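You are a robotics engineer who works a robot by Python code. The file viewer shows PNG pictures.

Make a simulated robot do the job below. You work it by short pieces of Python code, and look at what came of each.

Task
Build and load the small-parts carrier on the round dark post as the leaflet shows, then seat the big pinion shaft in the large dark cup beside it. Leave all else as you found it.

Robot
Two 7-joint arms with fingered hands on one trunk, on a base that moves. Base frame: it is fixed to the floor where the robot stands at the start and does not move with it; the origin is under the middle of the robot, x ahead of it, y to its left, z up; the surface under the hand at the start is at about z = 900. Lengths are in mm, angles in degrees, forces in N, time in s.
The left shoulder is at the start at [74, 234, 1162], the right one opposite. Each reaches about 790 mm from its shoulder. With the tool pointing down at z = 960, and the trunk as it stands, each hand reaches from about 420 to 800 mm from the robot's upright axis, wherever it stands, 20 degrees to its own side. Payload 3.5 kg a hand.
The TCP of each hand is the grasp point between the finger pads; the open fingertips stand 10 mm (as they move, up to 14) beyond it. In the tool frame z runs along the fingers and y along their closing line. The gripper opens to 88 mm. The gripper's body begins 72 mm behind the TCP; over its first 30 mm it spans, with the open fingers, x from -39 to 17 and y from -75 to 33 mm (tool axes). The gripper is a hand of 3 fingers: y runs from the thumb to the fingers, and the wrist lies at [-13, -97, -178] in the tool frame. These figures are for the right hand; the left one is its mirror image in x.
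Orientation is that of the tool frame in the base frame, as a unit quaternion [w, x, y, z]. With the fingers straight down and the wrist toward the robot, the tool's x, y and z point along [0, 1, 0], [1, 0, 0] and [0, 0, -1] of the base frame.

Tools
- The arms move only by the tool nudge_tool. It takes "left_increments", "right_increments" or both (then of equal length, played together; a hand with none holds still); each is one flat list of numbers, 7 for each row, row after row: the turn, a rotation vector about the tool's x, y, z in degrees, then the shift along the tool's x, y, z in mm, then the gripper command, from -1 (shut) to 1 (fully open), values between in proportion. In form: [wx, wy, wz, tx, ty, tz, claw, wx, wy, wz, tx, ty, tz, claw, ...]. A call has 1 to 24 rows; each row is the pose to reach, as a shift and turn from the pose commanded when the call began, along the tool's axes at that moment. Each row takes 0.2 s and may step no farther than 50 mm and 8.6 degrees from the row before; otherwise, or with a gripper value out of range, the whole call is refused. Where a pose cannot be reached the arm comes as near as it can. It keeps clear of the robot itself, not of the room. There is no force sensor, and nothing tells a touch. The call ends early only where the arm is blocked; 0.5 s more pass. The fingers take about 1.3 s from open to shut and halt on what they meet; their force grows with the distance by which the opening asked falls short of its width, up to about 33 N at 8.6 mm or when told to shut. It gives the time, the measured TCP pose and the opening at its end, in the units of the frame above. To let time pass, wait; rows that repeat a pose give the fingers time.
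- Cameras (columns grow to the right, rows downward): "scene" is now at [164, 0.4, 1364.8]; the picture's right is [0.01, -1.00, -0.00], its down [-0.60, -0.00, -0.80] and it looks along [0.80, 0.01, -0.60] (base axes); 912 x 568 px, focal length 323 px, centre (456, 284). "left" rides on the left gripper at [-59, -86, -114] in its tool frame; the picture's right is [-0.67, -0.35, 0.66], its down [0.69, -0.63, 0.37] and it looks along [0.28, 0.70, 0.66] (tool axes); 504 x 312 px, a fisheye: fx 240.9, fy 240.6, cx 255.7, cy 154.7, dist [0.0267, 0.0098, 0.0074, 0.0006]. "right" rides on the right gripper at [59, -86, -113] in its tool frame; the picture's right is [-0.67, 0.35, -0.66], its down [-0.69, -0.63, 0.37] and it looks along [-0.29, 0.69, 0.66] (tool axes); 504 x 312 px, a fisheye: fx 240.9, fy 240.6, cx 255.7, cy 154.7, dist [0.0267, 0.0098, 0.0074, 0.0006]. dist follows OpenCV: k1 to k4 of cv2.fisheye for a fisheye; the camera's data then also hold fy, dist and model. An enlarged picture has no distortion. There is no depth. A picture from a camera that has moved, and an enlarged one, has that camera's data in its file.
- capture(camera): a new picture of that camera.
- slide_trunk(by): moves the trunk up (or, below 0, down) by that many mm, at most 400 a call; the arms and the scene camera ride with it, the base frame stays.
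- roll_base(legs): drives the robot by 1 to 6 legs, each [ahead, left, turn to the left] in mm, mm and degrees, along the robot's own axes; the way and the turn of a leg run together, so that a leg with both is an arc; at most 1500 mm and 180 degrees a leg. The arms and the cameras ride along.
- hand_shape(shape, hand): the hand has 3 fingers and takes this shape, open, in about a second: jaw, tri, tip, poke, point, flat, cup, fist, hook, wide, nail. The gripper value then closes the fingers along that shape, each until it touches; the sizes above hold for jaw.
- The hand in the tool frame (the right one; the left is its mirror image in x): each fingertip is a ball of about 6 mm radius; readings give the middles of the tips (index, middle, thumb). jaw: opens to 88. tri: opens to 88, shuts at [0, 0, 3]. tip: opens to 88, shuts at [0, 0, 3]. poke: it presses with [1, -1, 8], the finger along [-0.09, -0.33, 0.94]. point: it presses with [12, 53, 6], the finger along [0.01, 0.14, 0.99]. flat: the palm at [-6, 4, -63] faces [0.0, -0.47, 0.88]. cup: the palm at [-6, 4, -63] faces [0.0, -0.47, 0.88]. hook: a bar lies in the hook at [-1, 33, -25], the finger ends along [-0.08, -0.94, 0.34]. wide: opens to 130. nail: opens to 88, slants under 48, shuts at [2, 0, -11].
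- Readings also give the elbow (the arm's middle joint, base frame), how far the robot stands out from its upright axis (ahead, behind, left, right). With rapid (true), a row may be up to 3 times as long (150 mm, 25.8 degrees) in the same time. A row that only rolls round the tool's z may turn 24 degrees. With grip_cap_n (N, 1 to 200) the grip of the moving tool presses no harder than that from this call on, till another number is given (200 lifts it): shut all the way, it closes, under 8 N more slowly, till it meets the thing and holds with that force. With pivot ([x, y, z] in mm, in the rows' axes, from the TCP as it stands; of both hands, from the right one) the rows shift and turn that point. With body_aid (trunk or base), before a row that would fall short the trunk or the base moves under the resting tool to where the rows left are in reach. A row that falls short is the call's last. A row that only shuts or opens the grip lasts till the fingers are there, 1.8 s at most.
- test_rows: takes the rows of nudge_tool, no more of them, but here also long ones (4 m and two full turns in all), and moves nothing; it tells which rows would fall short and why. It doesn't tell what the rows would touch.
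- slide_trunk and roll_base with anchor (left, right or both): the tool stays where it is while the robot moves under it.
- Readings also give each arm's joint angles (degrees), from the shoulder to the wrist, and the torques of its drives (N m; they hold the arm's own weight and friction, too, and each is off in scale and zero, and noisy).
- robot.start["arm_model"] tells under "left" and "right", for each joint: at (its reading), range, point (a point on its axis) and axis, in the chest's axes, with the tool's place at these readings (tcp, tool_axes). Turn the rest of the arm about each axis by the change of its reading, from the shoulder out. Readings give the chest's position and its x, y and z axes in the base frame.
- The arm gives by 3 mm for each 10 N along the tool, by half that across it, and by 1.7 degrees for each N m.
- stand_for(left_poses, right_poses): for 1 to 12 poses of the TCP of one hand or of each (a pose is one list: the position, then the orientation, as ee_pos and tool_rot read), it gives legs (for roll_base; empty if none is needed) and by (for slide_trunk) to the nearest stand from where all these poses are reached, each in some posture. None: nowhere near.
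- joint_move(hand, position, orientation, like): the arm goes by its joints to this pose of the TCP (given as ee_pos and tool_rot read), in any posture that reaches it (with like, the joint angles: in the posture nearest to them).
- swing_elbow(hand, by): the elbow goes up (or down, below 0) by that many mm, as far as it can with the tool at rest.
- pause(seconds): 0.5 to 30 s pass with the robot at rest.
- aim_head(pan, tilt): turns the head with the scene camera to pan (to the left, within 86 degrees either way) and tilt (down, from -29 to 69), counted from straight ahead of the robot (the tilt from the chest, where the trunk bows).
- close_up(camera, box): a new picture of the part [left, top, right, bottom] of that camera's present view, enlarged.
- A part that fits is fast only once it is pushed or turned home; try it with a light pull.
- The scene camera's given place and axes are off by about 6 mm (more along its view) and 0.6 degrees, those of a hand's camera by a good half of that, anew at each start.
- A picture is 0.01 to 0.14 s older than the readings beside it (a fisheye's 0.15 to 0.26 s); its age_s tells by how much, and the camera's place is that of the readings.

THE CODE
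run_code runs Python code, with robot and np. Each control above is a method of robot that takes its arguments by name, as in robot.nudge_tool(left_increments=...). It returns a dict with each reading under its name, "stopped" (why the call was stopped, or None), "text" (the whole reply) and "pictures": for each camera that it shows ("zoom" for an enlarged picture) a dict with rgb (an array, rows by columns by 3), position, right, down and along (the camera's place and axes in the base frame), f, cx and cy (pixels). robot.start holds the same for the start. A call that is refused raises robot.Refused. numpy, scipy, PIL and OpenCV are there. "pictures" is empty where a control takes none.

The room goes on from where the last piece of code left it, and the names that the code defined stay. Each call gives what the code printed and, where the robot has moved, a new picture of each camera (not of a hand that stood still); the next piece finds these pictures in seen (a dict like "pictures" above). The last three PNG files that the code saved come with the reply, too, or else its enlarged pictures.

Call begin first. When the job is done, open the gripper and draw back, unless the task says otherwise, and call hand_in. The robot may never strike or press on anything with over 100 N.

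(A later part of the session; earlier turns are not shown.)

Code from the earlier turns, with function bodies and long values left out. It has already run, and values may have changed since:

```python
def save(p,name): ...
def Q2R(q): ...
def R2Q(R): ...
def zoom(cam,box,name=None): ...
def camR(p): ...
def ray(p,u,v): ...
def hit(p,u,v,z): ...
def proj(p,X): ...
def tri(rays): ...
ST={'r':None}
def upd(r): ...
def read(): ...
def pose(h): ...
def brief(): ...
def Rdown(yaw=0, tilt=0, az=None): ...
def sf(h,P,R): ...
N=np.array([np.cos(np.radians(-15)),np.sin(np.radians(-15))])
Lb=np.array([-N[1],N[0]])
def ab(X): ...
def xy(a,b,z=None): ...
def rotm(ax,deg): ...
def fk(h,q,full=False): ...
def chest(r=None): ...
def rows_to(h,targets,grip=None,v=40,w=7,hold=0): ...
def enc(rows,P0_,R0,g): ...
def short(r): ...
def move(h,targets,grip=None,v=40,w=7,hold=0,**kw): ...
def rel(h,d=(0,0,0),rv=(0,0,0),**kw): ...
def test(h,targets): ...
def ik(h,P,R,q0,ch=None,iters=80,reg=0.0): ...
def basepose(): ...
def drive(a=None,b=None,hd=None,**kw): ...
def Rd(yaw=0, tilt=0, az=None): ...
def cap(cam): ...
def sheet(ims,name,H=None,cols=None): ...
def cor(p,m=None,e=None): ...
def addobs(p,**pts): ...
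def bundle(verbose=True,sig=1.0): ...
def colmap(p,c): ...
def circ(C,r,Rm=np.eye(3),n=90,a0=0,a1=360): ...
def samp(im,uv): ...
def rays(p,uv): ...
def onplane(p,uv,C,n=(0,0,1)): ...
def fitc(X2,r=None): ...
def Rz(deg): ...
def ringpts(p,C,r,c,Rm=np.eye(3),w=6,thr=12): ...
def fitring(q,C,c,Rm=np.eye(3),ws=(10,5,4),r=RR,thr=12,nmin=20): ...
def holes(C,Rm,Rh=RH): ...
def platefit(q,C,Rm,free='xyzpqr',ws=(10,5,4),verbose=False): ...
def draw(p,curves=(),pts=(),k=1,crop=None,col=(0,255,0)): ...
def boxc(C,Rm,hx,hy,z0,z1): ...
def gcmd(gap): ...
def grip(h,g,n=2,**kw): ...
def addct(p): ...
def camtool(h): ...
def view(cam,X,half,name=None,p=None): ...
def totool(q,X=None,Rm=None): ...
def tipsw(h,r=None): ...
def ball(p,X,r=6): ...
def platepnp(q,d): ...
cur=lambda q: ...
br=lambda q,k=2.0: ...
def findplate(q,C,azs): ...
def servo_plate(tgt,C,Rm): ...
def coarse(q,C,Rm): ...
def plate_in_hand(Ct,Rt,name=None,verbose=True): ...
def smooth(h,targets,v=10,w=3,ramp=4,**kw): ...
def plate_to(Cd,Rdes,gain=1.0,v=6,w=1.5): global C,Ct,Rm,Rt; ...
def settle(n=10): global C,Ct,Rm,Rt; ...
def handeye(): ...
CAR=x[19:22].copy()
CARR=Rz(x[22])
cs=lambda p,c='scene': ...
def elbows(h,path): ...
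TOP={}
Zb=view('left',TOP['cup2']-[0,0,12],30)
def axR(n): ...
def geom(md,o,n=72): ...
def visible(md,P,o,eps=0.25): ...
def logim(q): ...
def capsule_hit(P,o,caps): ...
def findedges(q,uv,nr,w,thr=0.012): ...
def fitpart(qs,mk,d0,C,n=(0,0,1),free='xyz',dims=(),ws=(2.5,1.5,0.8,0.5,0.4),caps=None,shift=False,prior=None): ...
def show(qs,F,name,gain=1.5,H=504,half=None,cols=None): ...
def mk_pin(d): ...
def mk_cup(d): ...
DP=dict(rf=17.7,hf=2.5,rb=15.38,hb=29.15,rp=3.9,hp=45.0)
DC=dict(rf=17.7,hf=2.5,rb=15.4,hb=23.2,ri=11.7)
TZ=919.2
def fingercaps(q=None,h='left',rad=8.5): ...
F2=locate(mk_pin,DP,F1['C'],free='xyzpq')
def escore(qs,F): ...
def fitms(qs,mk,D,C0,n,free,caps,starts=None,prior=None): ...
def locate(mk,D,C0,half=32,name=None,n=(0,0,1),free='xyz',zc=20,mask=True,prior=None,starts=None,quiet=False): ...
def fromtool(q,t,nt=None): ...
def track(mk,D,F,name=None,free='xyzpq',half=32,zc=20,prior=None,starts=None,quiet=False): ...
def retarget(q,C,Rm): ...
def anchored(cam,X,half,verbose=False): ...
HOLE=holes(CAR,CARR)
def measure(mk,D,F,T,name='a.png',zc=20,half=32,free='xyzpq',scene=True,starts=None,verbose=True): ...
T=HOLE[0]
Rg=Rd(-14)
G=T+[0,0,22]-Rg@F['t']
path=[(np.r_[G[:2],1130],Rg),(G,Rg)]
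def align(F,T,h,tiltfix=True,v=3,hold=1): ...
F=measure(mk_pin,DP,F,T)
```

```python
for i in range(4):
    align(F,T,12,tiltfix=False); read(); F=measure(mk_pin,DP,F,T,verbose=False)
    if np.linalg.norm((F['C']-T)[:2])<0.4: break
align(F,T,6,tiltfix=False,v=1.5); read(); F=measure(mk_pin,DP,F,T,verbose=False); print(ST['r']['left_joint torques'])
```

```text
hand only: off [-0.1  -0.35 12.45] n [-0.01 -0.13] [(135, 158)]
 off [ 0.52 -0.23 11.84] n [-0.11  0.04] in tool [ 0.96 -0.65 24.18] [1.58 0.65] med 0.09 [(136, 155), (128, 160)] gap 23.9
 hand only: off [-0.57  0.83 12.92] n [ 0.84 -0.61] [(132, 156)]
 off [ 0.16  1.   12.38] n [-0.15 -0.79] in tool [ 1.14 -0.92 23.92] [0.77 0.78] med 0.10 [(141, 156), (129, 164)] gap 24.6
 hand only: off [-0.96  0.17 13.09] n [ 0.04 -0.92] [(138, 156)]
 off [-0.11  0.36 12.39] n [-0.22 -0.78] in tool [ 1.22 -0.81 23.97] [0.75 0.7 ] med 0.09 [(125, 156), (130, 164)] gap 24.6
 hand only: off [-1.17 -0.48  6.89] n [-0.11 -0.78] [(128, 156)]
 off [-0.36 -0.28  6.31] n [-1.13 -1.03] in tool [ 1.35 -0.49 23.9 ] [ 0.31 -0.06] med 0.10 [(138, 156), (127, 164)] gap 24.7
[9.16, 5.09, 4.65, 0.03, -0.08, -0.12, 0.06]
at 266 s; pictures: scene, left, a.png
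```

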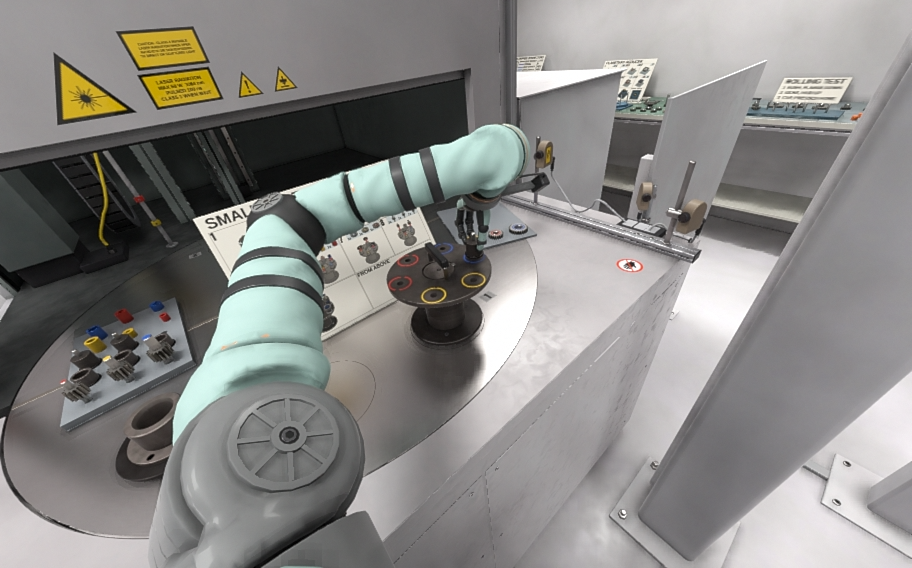

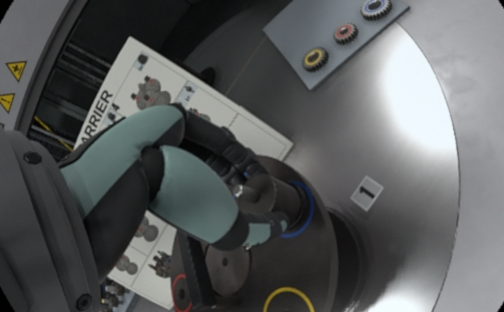

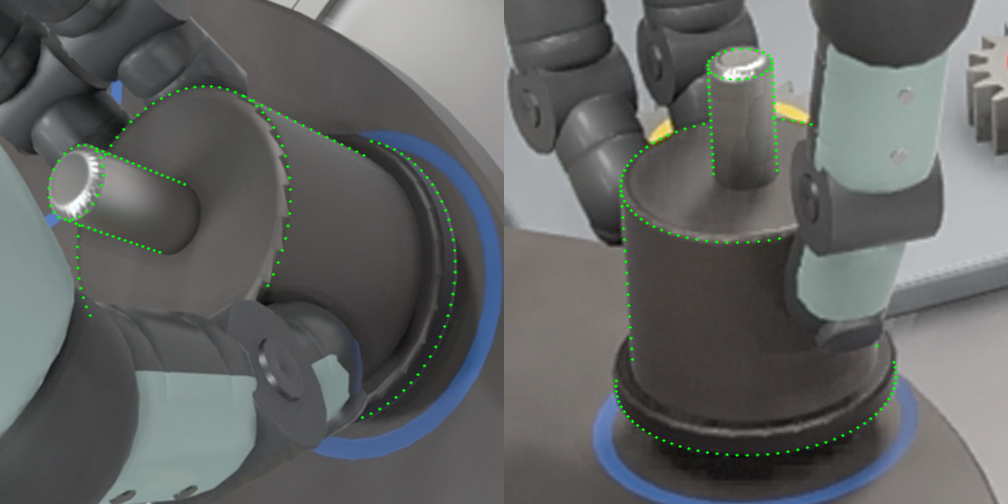

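```python
print('elbow',ab(ST['r']['left_elbow']))
rel('left',-(F['C']-T)*[0.5,0.5,1]+[0,0,-1.5],v=1.5,hold=1); read(); F=measure(mk_pin,DP,F,T,verbose=False); print(ST['r']['left_joint torques'])
grip('left',gcmd(42),n=3); read(); print(ST['r']['left_joint torques'])
F=measure(mk_pin,DP,F,T,verbose=False,name='b.png')
rel('left',(0,0,60),v=10); read(); print('elbow',ab(ST['r']['left_elbow']))
```

```text
elbow [ 569.18  -38.6  1196.3 ]
 hand only: off [-1.88 -0.91  1.43] n [1.3  0.29] [(132, 158)]
 off [-1.69 -0.86  0.97] n [1.94 0.57] in tool [ 0.4  -2.3  22.77] [2.57 2.43] med 0.12 [(131, 158), (71, 163)] gap 24.4
[8.44, 4.63, 4.31, -0.01, -0.07, -0.09, 0.08]
[8.64, 5.34, 4.47, 0.0, -0.22, -0.27, 0.04]
 hand only: off [-1.84 -0.92  1.27] n [1.45 0.37] [(124, 160)]
 off [-0.93 -0.82  0.18] n [1.38 0.75] in tool [ 0.69 -1.7  22.33] [2.65 1.84] med 0.16 [(117, 160), (80, 164)] gap 41.2
elbow [ 563.52  -39.5  1226.2 ]
at 273 s; pictures: scene, left, a.png, b.png
```

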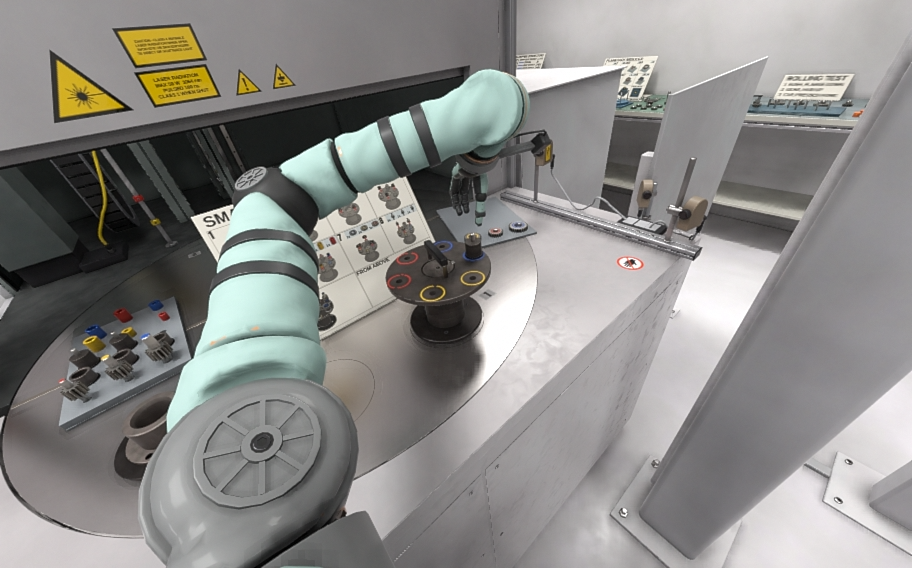

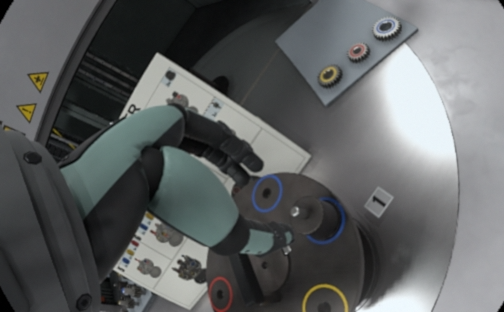

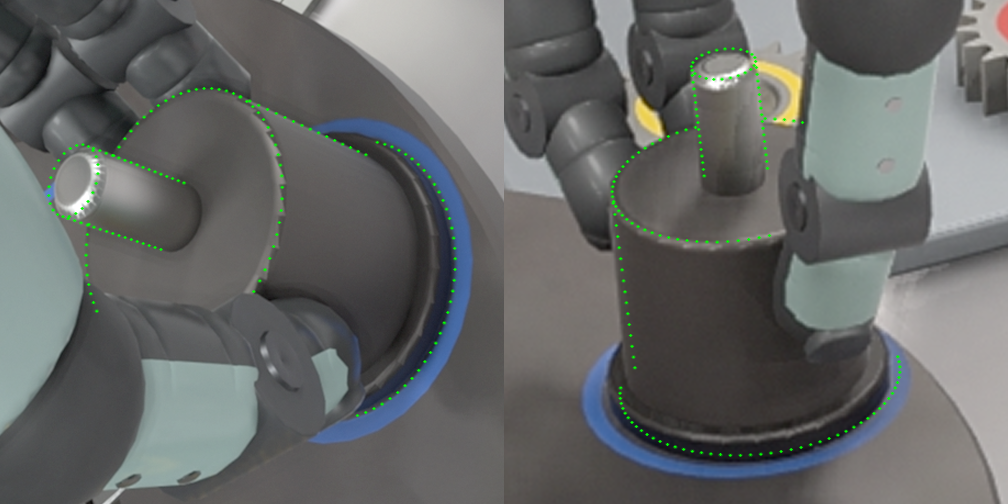

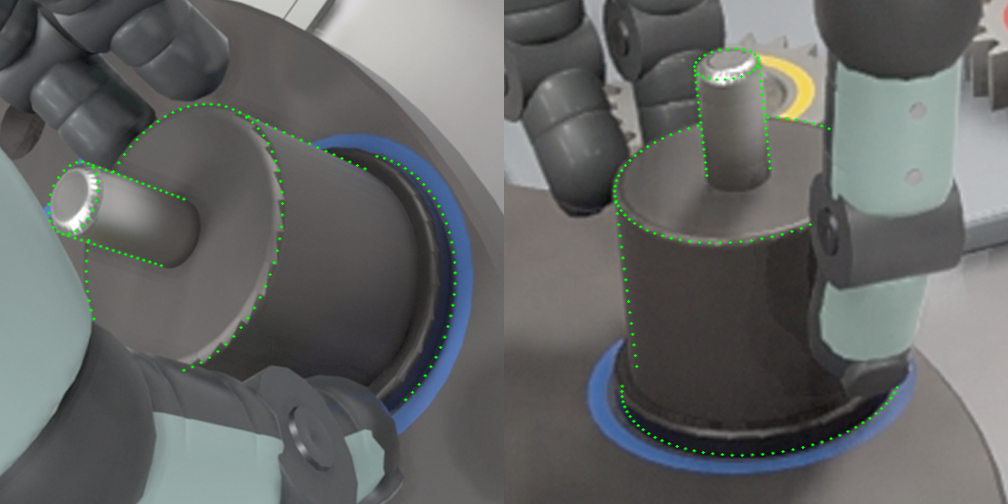

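```python
def notflange(mk):
    def m(d):
        md=mk(d); md['circ']=md['circ'][1:]; return md
    return m
def check(mk,D,T,name='a.png',zc=20,half=32,free='xyzpq',cams=('left','scene')):
    qs=[anchored(c,np.array(T)+[0,0,zc],half) for c in cams]; caps=fingercaps(qs[0])
    G=fitpart(qs,mk,D,T,free=free,ws=(1.5,1.0,0.7,0.5),caps=caps,prior=dict(p=0.1,q=0.1))
    print(' seat: off',ab(G['C']-T),'n',np.degrees(ab(G['n'])[:2]),'med %.2f'%G['med'],G['inl'])
    if name: show(qs,G,name)
    return G
G=check(notflange(mk_pin),DP,HOLE[0])
```

```text
seat: off [-0.31 -0.33  0.1 ] n [0. 0.] med 0.10 [(138, 155), (121, 158)]
at 273 s; pictures: a.png
```

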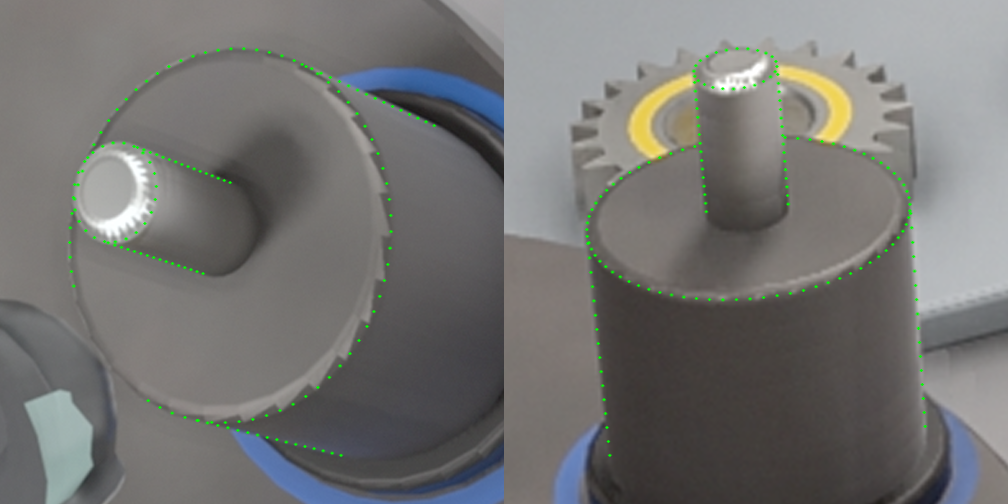

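```python
def axR(n):
    n=np.array(n,float); n=n/np.linalg.norm(n); v=np.array([-n[1],n[0],0]); K=np.array([[0,0,v[1]],[0,0,-v[0]],[-v[1],v[0],0]])
    return np.eye(3)+K+K@K/(1+n[2])
class Halt(Exception): pass
def must(ok,msg='move'):
    if not ok: raise Halt(msg)
def reach(path):
    t=test('left',path).split('\n')[0]
    if not t.startswith('every'): print(t); return False
    return True
def go(path,**kw):
    must(reach(path),'out of reach'); must(move('left',path,**kw))
def elbow_ok(zmin=1215):
    z=ST['r']['left_elbow'][2]
    if z<zmin: upd(robot.swing_elbow(hand='left',by=float(zmin+40-z))); print('elbow raised',z,'->',ST['r']['left_elbow'][2])
def to_tray(zc=1135,a=63):
    P=ab(pose('left')[0]); b0=ab(basepose()[0])[1]
    go([(xy(P[0],P[1],max(zc,P[2])),None),(xy(650,b0-330,max(zc,P[2])),Rd(-10))],v=30); elbow_ok()
    drive(a,400,-105); read()
    if ab(basepose()[0])[0]<a-2: drive(a+4); read()
    go([(xy(720,130,1100),Rd(-10)),(xy(850,220,1060),Rd(-8))],v=35)
def to_carrier(zc=1135,b=150):
    P=ab(pose('left')[0])
    go([(xy(P[0],P[1],max(P[2],1010)),None),(xy(min(P[0],930),P[1],max(P[2],1040)),None),(xy(850,210,1070),Rd(-10)),(xy(720,130,1100),Rd(-10)),(xy(650,70,zc),Rd(-10))],v=20); elbow_ok()
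    drive(55,b,-105); robot.aim_head(pan=50,tilt=32); read()
def grasp(mk,D,C0,yaw,tgt,gap,capn,hover=40,zc=20,half=32,Rg=None,zover=1030):
    Rg=Rd(yaw) if Rg is None else Rg; tgt=np.array(tgt,float); G=C0-Rg@tgt
    must(reach([(np.r_[G[:2],zover],Rg),(G,Rg)]),'grasp out of reach')
    go([(np.r_[G[:2],max(zover,G[2]+hover)],Rg),(G+[0,0,hover],Rg)],grip=gcmd(gap),v=25,hold=1); read()
    F=locate(mk,D,C0,free='xy',zc=zc,half=half,starts=[(0,(3,2,1.2,0.7,0.5)),(0,(1.5,0.9,0.6,0.4))])
    must(F['inl'][0][0]>0.55*F['inl'][0][1],'locate failed')
    P,R=pose('left'); e=R@(F['t']-tgt)
    must(move('left',[(P+[e[0],e[1],0],R),(P+e,R)],v=8,hold=1)); read()
    F['t']=tgt.copy(); F=track(mk,D,F,free='xyz',zc=zc,half=half); e=F['t']-tgt
    must(F['inl'][0][0]>0.5*F['inl'][0][1] and np.linalg.norm(e)<3.5,'not centred')
    if np.linalg.norm(e)>1.1: rel('left',pose('left')[1]@e,hold=1); read(); F['t']=tgt.copy(); F=track(mk,D,F,free='xyz',zc=zc,half=half)
    grip('left',-1,n=3,grip_cap_n=capn); read()
    return track(mk,D,F,name='a.png',zc=zc,half=half)
def lift(mk,D,F,dz=16,zc=20,half=32):
    t0=F['t'].copy(); rel('left',(0,0,dz),v=3,hold=1); read(); F=track(mk,D,F,name='b.png',zc=zc,half=half)
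    must(np.linalg.norm(F['t']-t0)<2.5 and F['inl'][0][0]>0.5*F['inl'][0][1],'part did not follow'); return F
to_tray()
F=grasp(mk_pin,DP,np.r_[TOP['pin2'][:2],TZ],-3,(1.3,-0.7,23.0),42,8)
F=lift(mk_pin,DP,F)
```

```text
drive [] now a,b [ 59.77 402.48] -105.2 t 277.6
drive [] now a,b [ 69.14 398.78] -105.1 t 279.1
part [975.05 286.64 919.2 ] n [0. 0.] in tool [ 0.68 -1.21 63.7 ] [-0.13  0.11] med 0.08 sc 0.152 [(162, 182)]
part [973.75 285.08 918.81] n [ 0.04 -0.04] in tool [ 1.39 -1.82 22.26] [-0.13  0.11] med 0.07 sc 0.141 [(135, 159)] gap 41.2
part [974.3  286.24 919.5 ] n [-0.16 -0.02] in tool [ 0.59 -0.7  22.96] [-0.13  0.11] med 0.07 sc 0.140 [(145, 169)] gap 41.2
part [974.5  286.29 919.72] n [-0.19 -0.33] in tool [ 0.6  -0.62 22.55] [-0.42  0.1 ] med 0.05 sc 0.147 [(144, 157)] gap 26.1
part [972.93 284.97 936.14] n [-0.48 -0.36] in tool [ 0.58 -0.43 22.5 ] [-0.47 -0.35] med 0.06 sc 0.146 [(137, 157)] gap 25.3
at 293 s; pictures: scene, right, left, a.png, b.png
```

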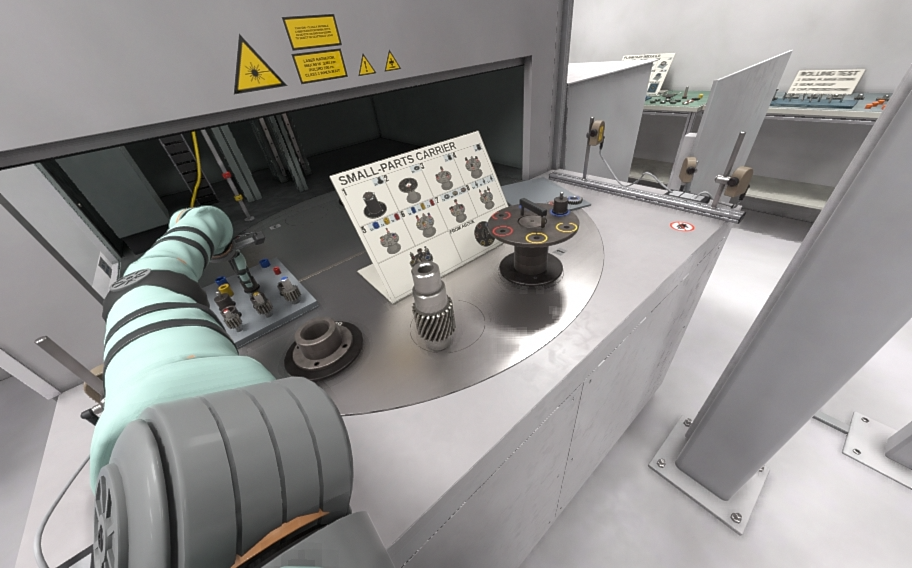

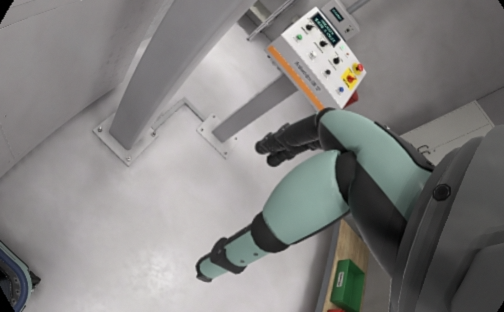

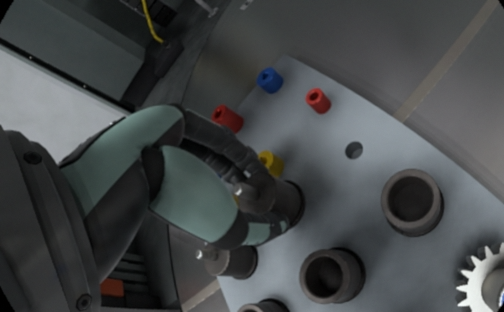

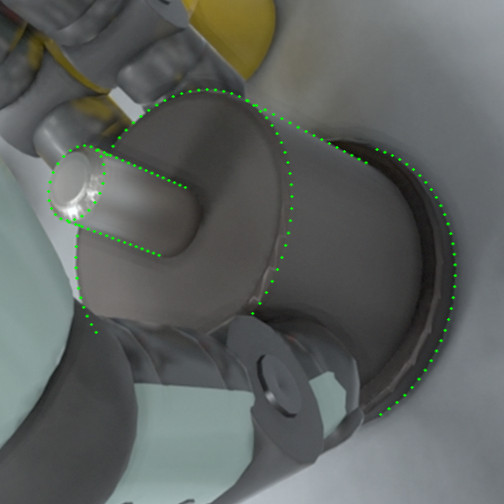

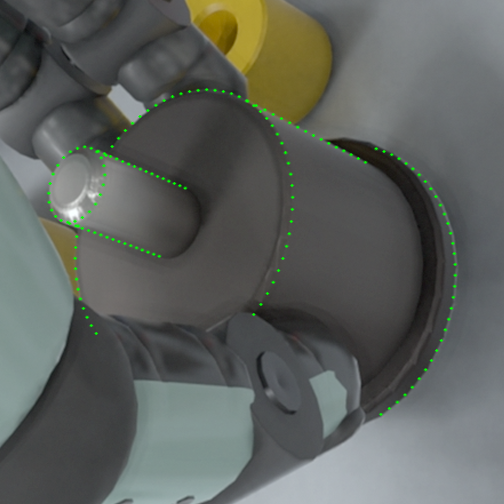

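```python
def hover(mk,D,F,T,h1,h2,yaw=-14,tol=0.45,zc=20,half=32,zover=1135,Rg=None,free='xyzpq',tries=6):
    Rg=Rd(yaw) if Rg is None else Rg; G=T+[0,0,h1]-Rg@F['t']
    go([(np.r_[G[:2],max(zover,G[2])],Rg),(G,Rg)],v=20,hold=1); elbow_ok(1200); read()
    kw=dict(zc=zc,half=half,verbose=False,free=free)
    F=measure(mk,D,F,T,**kw)
    for i in range(tries):
        must(F['inl'][0][0]>0.5*F['inl'][0][1] and F['inl'][-1][0]>0.4*F['inl'][-1][1],'poor fit')
        tilt=np.degrees(np.arccos(F['n'][2])); e=F['C']-T
        if i and np.linalg.norm(e[:2])<tol and abs(e[2]-h2)<1.2 and tilt<1.6: return F
        align(F,T,h2,tiltfix=tilt>1.0 and i<3); read(); F=measure(mk,D,F,T,**kw)
    must(np.linalg.norm((F['C']-T)[:2])<1.6*tol,'not aligned'); return F
def lower(mk,D,F,T,h,lat=1.0,zc=20,half=32,free='xyzpq',v=1.5):
    e=F['C']-T; rel('left',(-lat*e[0],-lat*e[1],h-e[2]),v=v,hold=1); read()
    F=measure(mk,D,F,T,verbose=False,zc=zc,half=half,free=free); return F
def release(gap,up=60):
    grip('left',gcmd(gap),n=3); rel('left',(0,0,up),v=10,hold=1); read()
to_carrier(); T=HOLE[2]
F=hover(mk_pin,DP,F,T,22,12.5)
F=lower(mk_pin,DP,F,T,6)
must((F['C']-T)[2]<7.5,'did not enter')
F=lower(notflange(mk_pin),DP,F,T,-1,lat=0.5)
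must((F['C']-T)[2]<1.5,'not down')
release(42); G=check(notflange(mk_pin),DP,T,'b.png')
```

```text
drive [] now a,b [ 56.49 157.38] -105.4 t 302.0
 hand only: off [-0.89  1.36 23.43] n [ 0.28 -0.52] [(140, 156)]
 off [-0.5   1.36 22.68] n [ 0.61 -0.09] in tool [ 1.22 -0.65 23.23] [0.22 0.8 ] med 0.09 [(134, 156), (99, 114)] gap 26.3
 hand only: off [ 0.01  0.11 12.53] n [ 0.29 -0.21] [(134, 157)]
 off [ 0.48  0.17 11.54] n [0.66 0.14] in tool [ 1.17 -0.69 23.37] [0.36 0.94] med 0.11 [(112, 155), (95, 113)] gap 26.3
 hand only: off [ 0.3  -0.25 13.31] n [-0.03 -0.3 ] [(138, 157)]
 off [ 0.38 -0.32 12.59] n [0.59 0.14] in tool [ 1.19 -0.71 23.35] [0.32 0.87] med 0.11 [(119, 156), (91, 113)] gap 26.3
 hand only: off [-0.72 -0.63 13.29] n [0.78 0.24] [(131, 157)]
 off [-0.34 -0.61 12.5 ] n [0.52 0.28] in tool [ 0.78 -0.49 23.48] [0.46 0.77] med 0.12 [(116, 157), (93, 112)] gap 26.2
 hand only: off [-0.12 -0.17 13.39] n [-0.47 -0.11] [(140, 159)]
 off [ 0.55 -0.06 12.29] n [-0.22  0.22] in tool [ 1.13 -0.31 23.7 ] [0.24 0.06] med 0.12 [(127, 158), (91, 114)] gap 25.7
 hand only: off [-0.42  0.11 13.12] n [-0.89 -0.21] [(136, 159)]
 off [-0.31  0.06 12.31] n [-0.18  0.25] in tool [ 1.08 -0.31 23.7 ] [0.27 0.1 ] med 0.10 [(121, 158), (100, 113)] gap 25.7
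 hand only: off [-0.87 -0.42  6.9 ] n [0.48 0.34] [(135, 160)]
 off [-0.26 -0.28  5.94] n [0.38 0.46] in tool [ 0.95 -0.56 23.43] [0.58 0.59] med 0.11 [(118, 159), (86, 113)] gap 25.7
 hand only: off [-0.92 -0.2   1.67] n [0.87 0.18] [(102, 122)]
 off [0.03 0.04 0.84] n [0.8  0.25] in tool [ 0.95 -0.9  22.83] [0.51 1.07] med 0.10 [(97, 122), (40, 66)] gap 25.7
 seat: off [0.37 0.06 0.04] n [-0.19  0.09] med 0.10 [(131, 154), (125, 158)]
at 319 s; pictures: scene, right, left, a.png, b.png
```

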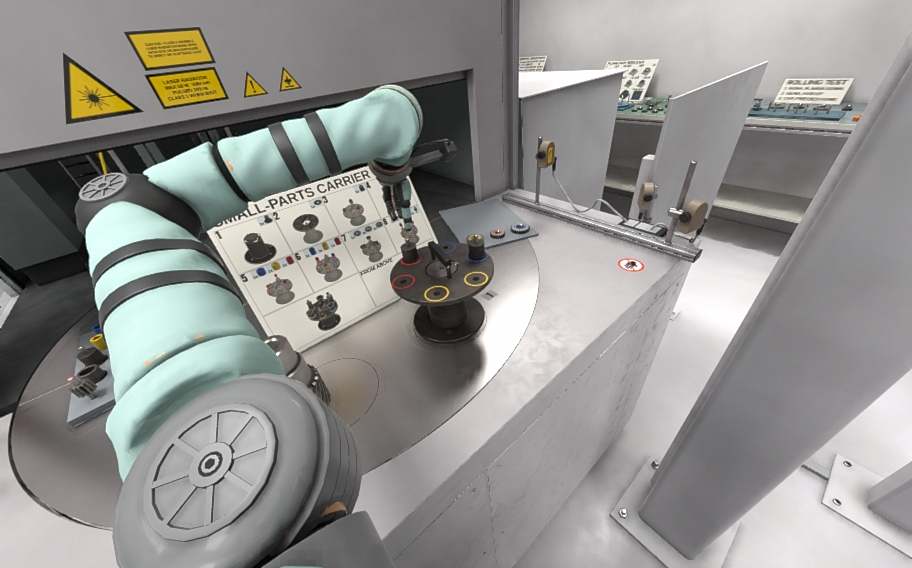

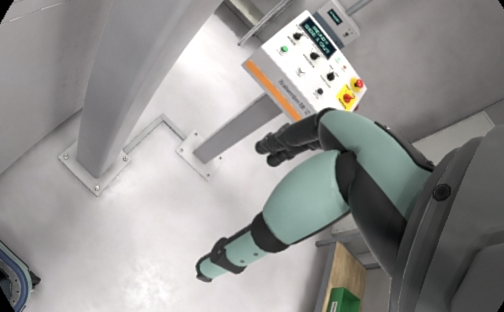

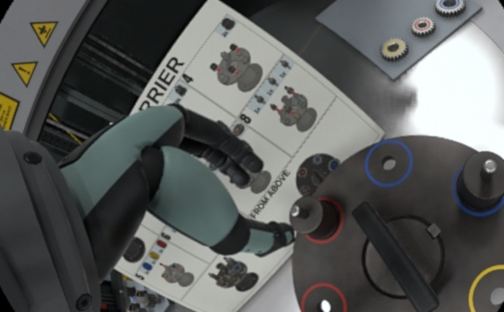

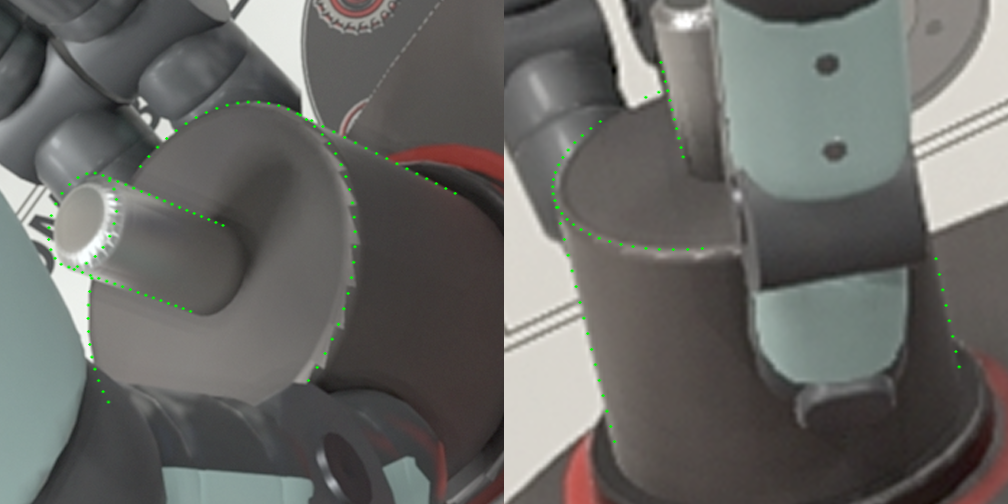

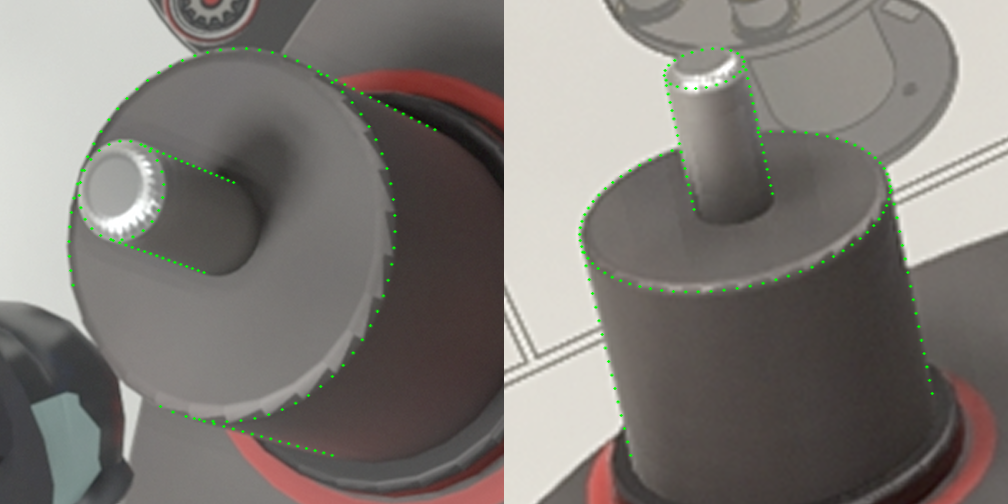

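```python
to_tray()
F=grasp(mk_pin,DP,np.r_[TOP['pin1'][:2],TZ],8,(1.3,-0.7,23.0),42,8)
F=lift(mk_pin,DP,F)
to_carrier(); T=HOLE[4]
F=hover(mk_pin,DP,F,T,22,12.5,yaw=-5)
F=lower(mk_pin,DP,F,T,6)
must((F['C']-T)[2]<7.5,'did not enter')
F=lower(notflange(mk_pin),DP,F,T,-1,lat=0.5)
must((F['C']-T)[2]<1.5,'not down')
release(42); G=check(notflange(mk_pin),DP,T,'b.png')
```

```text
drive [] now a,b [ 60.1  396.98] -104.9 t 323.2
drive [] now a,b [ 70.45 396.23] -104.8 t 324.7
part [972.   349.58 919.2 ] n [0. 0.] in tool [ 1.94  1.07 63.83] [-0.29 -0.12] med 0.07 sc 0.154 [(155, 176)]
part [972.3  350.16 920.33] n [ 0.02 -0.09] in tool [-0.13 -1.74 22.38] [-0.29 -0.12] med 0.07 sc 0.144 [(146, 167)] gap 41.4
part [972.89 349.33 919.18] n [0.01 0.03] in tool [ 0.95 -1.15 22.51] [-0.29 -0.12] med 0.07 sc 0.144 [(142, 163)] gap 41.4
part [973.69 349.63 919.57] n [-0.07  0.17] in tool [ 1.15 -0.29 22.  ] [-0.14 -0.18] med 0.05 sc 0.143 [(135, 154)] gap 24.8
part [971.72 347.35 935.47] n [-0.47  0.23] in tool [ 1.04 -0.14 22.19] [ 0.02 -0.54] med 0.06 sc 0.148 [(146, 155)] gap 23.9
drive [] now a,b [ 52.09 152.17] -104.9 t 347.2
 hand only: off [ 0.11 -0.9  21.28] n [1.33 2.08] [(125, 157)]
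 off [ 0.4  -0.75 21.07] n [0.57 1.64] in tool [ 0.53 -0.2  22.52] [1.65 0.36] med 0.09 [(130, 157), (129, 160)] gap 23.3
 hand only: off [-0.59  0.08 12.38] n [0.65 0.67] [(128, 158)]
 off [ 0.09  0.35 11.57] n [0.22 0.57] in tool [ 0.2  -0.45 22.57] [2.17 0.72] med 0.12 [(128, 158), (109, 159)] gap 23.4
 hand only: off [-1.08 -0.6   6.57] n [ 0.73 -1.07] [(129, 156)]
 off [-0.42 -0.33  5.89] n [-0.11 -1.4 ] in tool [ 0.37 -0.16 22.51] [0.19 0.5 ] med 0.10 [(136, 157), (109, 159)] gap 23.2
 hand only: off [-1.63 -0.58  1.29] n [1.48 0.55] [(101, 121)]
 off [-0.18 -0.01  0.23] n [0.21 0.27] in tool [ 0.13 -0.32 22.2 ] [1.81 0.75] med 0.10 [(98, 121), (84, 110)] gap 23.1
 seat: off [-0.28  0.01  0.15] n [0.35 0.17] med 0.11 [(133, 161), (95, 158)]
at 362 s; pictures: scene, right, left, a.png, b.png
```

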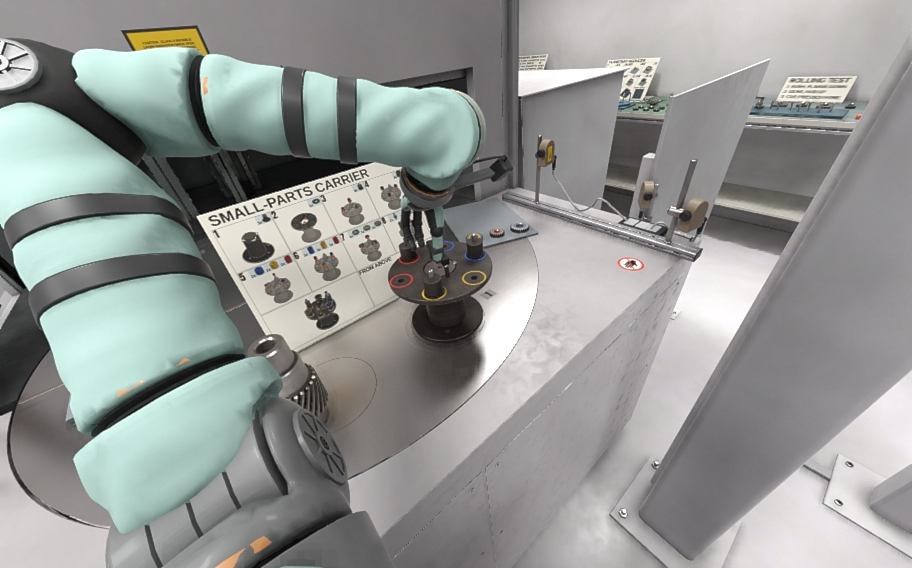

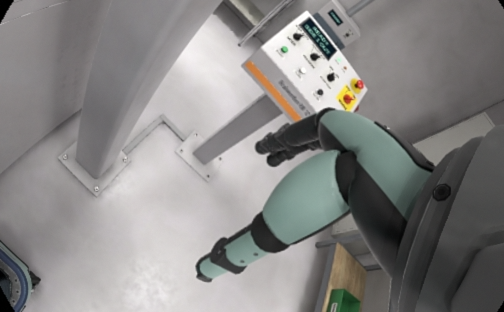

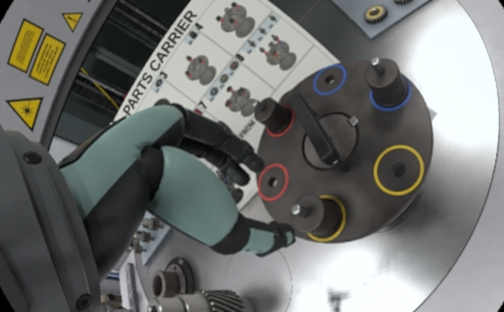

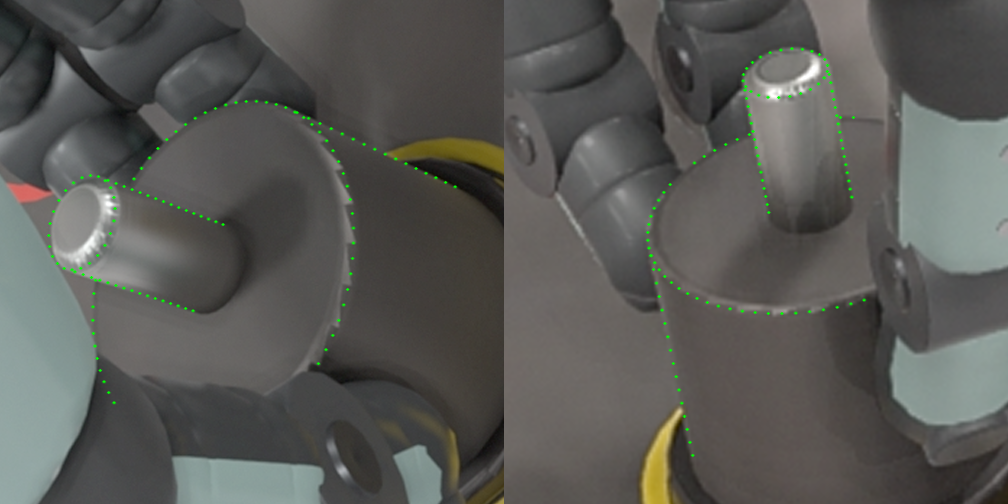

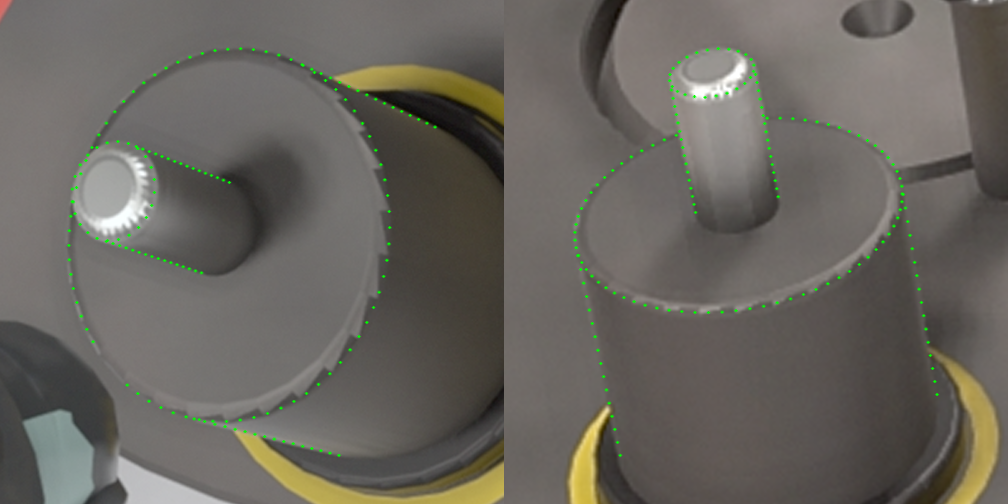

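```python
def to_tray(zc=1135,a=66):
    P=ab(pose('left')[0]); b0=ab(basepose()[0])[1]
    go([(xy(P[0],P[1],max(zc,P[2])),None),(xy(650,b0-330,max(zc,P[2])),Rd(-10))],v=30); elbow_ok()
    drive(min(a,62),400,-105); read()
    if ab(basepose()[0])[0]<a-4: drive(a); read()
    go([(xy(720,130,1100),Rd(-10)),(xy(850,220,1060),Rd(-8))],v=35)
to_tray(a=60)
F=grasp(mk_cup,DC,np.r_[TOP['cup3'][:2],TZ],42,(1.3,-0.7,18.5),42,8,zc=12)
F=lift(mk_cup,DC,F,zc=12)
```

```text
drive [] now a,b [ 57.05 399.48] -105.1 t 367.0
part [919.01 222.73 919.2 ] n [0. 0.] in tool [ 1.8  -0.56 58.96] [-0.17 -0.1 ] med 0.12 sc 0.150 [(155, 176)]
part [917.84 222.39 919.44] n [0.13 0.1 ] in tool [ 1.24 -0.77 18.28] [-0.17 -0.1 ] med 0.09 sc 0.139 [(137, 174)] gap 40.7
part [917.11 222.39 919.4 ] n [-0.43  2.7 ] in tool [ 1.73 -1.32 18.21] [2.13 1.23] med 0.07 sc 0.138 [(107, 152)] gap 22.7
part [917.88 223.3  936.07] n [-0.46  0.09] in tool [ 2.18 -0.82 18.31] [ 0.17 -0.46] med 0.07 sc 0.165 [(125, 150)] gap 22.7
at 380 s; pictures: scene, right, left, a.png, b.png
```

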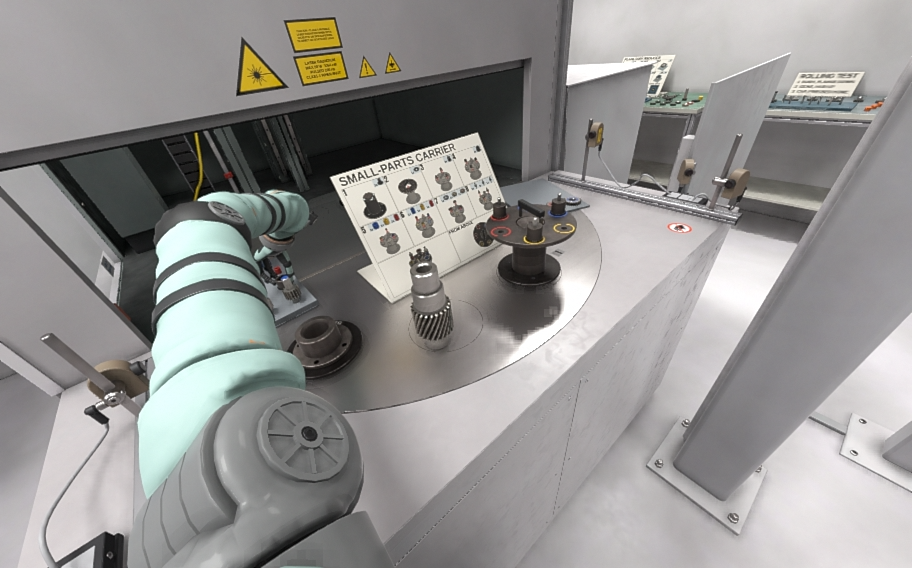

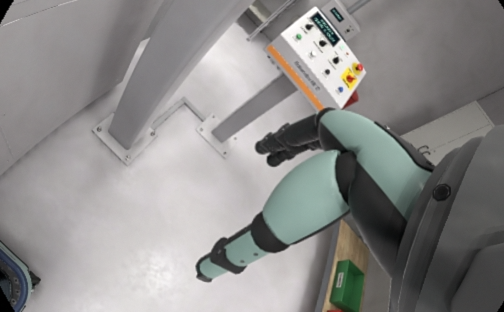

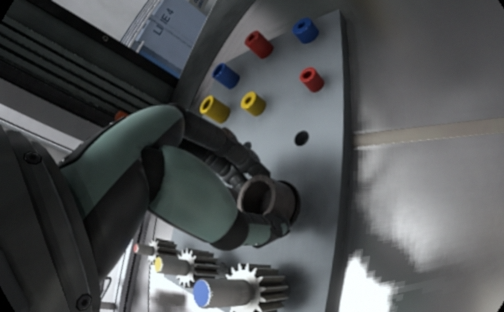

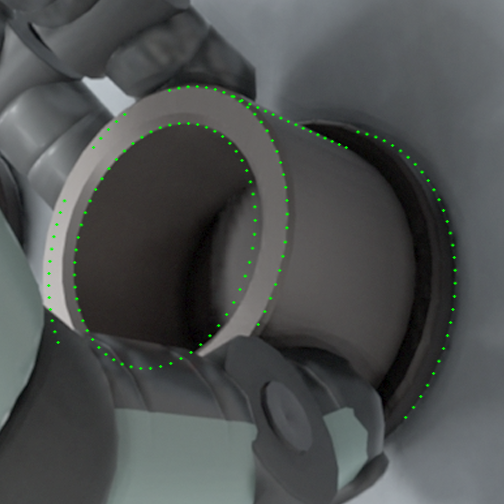

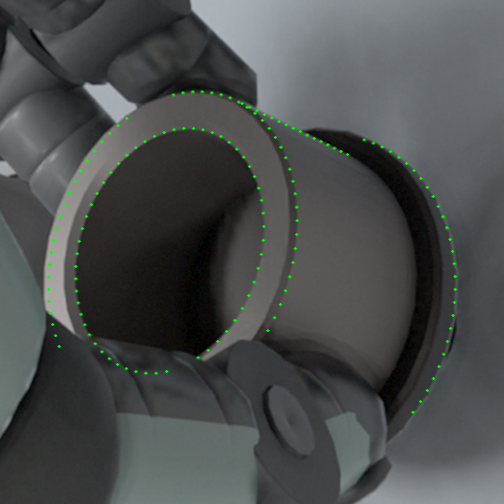

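```python
def mk_cup(d):
    c=d['c']; ci=d['ci']; hb=d['hb']
    return dict(solid=[(0,d['rf'],0,d['hf']),(d['ri'],d['rb'],0,hb-c),(d['ri']+ci*0.5,d['rb']-c*0.5,0,hb-c*0.4),(d['ri']+ci,d['rb']-c,0,hb+0.05)],
      circ=[(d['rf'],0.3),(d['rb'],hb-c),(d['rb']-c,hb),(d['ri']+ci,hb),(d['ri'],hb-ci)],sil=[(d['rb'],d['hf']+2,hb-1.5)])
DC=dict(rf=17.7,hf=2.5,rb=15.4,hb=23.9,ri=11.7,c=0.6,ci=0.7)
qs=[cor(Zb)]; 
G1=fitpart(qs,mk_cup,DC,np.r_[916.4*N+285.5*Lb,TZ],free='xy',dims=['rf','rb','hb','ri','c','ci'],ws=(0.6,0.45,0.35,0.3)); print(G1['d'],G1['med'],G1['inl'])
G2=fitpart([F['q']],mk_cup,DC,F['C'],F['n'],free='xypq',dims=['rf','rb','hb','ri','c','ci'],ws=(0.6,0.45,0.35,0.3),caps=fingercaps(F['q'])); print(G2['d'],G2['med'],G2['inl'],np.degrees(G2['n'][:2]))
show(qs,G1,'a.png',H=600); show([F['q']],G2,'b.png',H=600)
```

```text
{'rf': np.float64(17.87866939101422), 'hf': 2.5, 'rb': np.float64(15.517687700651551), 'hb': np.float64(23.73101222965902), 'ri': np.float64(11.520666518361296), 'c': np.float64(0.5123980807478086), 'ci': np.float64(0.8072088657992488)} 0.028256509925703093 [(328, 351)]
{'rf': np.float64(18.077440694607592), 'hf': 2.5, 'rb': np.float64(15.6781865157267), 'hb': np.float64(23.639176639055137), 'ri': np.float64(11.658516115682362), 'c': np.float64(0.4695259800347002), 'ci': np.float64(0.8305801755165526)} 0.026901955016686255 [(227, 257)] [ 0.08 -0.08]
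at 380 s; pictures: a.png, b.png
```

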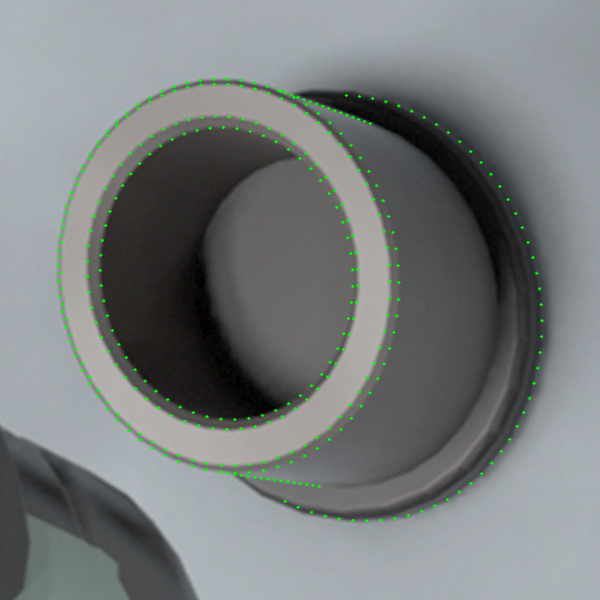

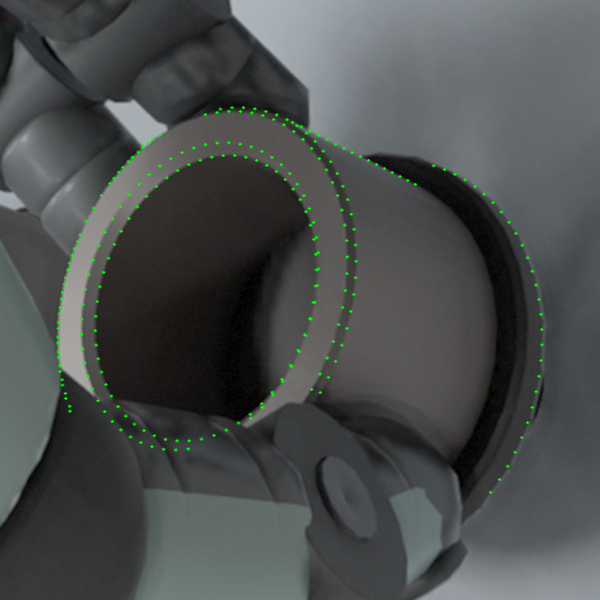

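```python
DC=dict(rf=17.95,hf=2.5,rb=15.58,hb=23.7,ri=11.58,c=0.5,ci=0.82)
F=track(mk_cup,DC,F,zc=12)
def putcup(F,T,yaw):
    F=hover(mk_cup,DC,F,T,22,12.5,yaw=yaw,zc=12)
    F=lower(mk_cup,DC,F,T,6,zc=12)
    must((F['C']-T)[2]<7.5,'did not enter')
    F=lower(notflange(mk_cup),DC,F,T,-1,lat=0.5,zc=12)
    must((F['C']-T)[2]<1.6,'not down')
    release(42); return check(notflange(mk_cup),DC,T,'b.png',zc=12)
to_carrier(); G=putcup(F,HOLE[1],0)
```

```text
part [917.67 223.39 936.47] n [ 0.05 -0.26] in tool [ 2.38 -0.91 17.91] [-0.43 -0.31] med 0.03 sc 0.172 [(231, 263)] gap 22.7
drive [] now a,b [ 59.59 144.65] -104.9 t 388.2
 hand only: off [-0.32 -0.69 19.2 ] n [ 1.14 -1.06] [(224, 263)]
 off [-0.8  -0.85 19.7 ] n [ 1.44 -1.25] in tool [ 1.86 -1.89 17.3 ] [-1.23  1.61] med 0.07 [(229, 269), (193, 245)] gap 21.1
 hand only: off [-0.06  0.53 13.34] n [-0.04  0.04] [(231, 269)]
 off [-0.14  0.55 13.34] n [ 0.11 -0.1 ] in tool [ 1.86 -1.93 17.4 ] [-1.17  1.69] med 0.07 [(230, 269), (205, 248)] gap 21.1
 hand only: off [-0.19  0.04 12.39] n [-0.02 -0.  ] [(227, 268)]
 off [-0.38  0.03 12.51] n [ 0.18 -0.18] in tool [ 1.88 -1.94 17.37] [-1.25  1.75] med 0.06 [(228, 269), (205, 248)] gap 21.1
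 hand only: off [ 0.47 -0.03  5.85] n [0.52 0.66] [(227, 268)]
 off [ 0.28 -0.04  5.95] n [0.77 0.5 ] in tool [ 1.72 -2.16 17.43] [-0.58  2.39] med 0.06 [(226, 268), (191, 249)] gap 21.1
 hand only: off [ 0.73  0.02 -0.1 ] n [0.51 0.33] [(209, 240)]
 off [ 0.46 -0.08  0.09] n [0.69 0.33] in tool [ 1.8  -1.8  17.27] [-0.89  1.72] med 0.06 [(207, 242), (142, 206)] gap 21.1
 seat: off [ 0.25 -0.05  0.11] n [0.43 0.01] med 0.08 [(246, 258), (241, 289)]
at 403 s; pictures: scene, right, left, a.png, b.png
```

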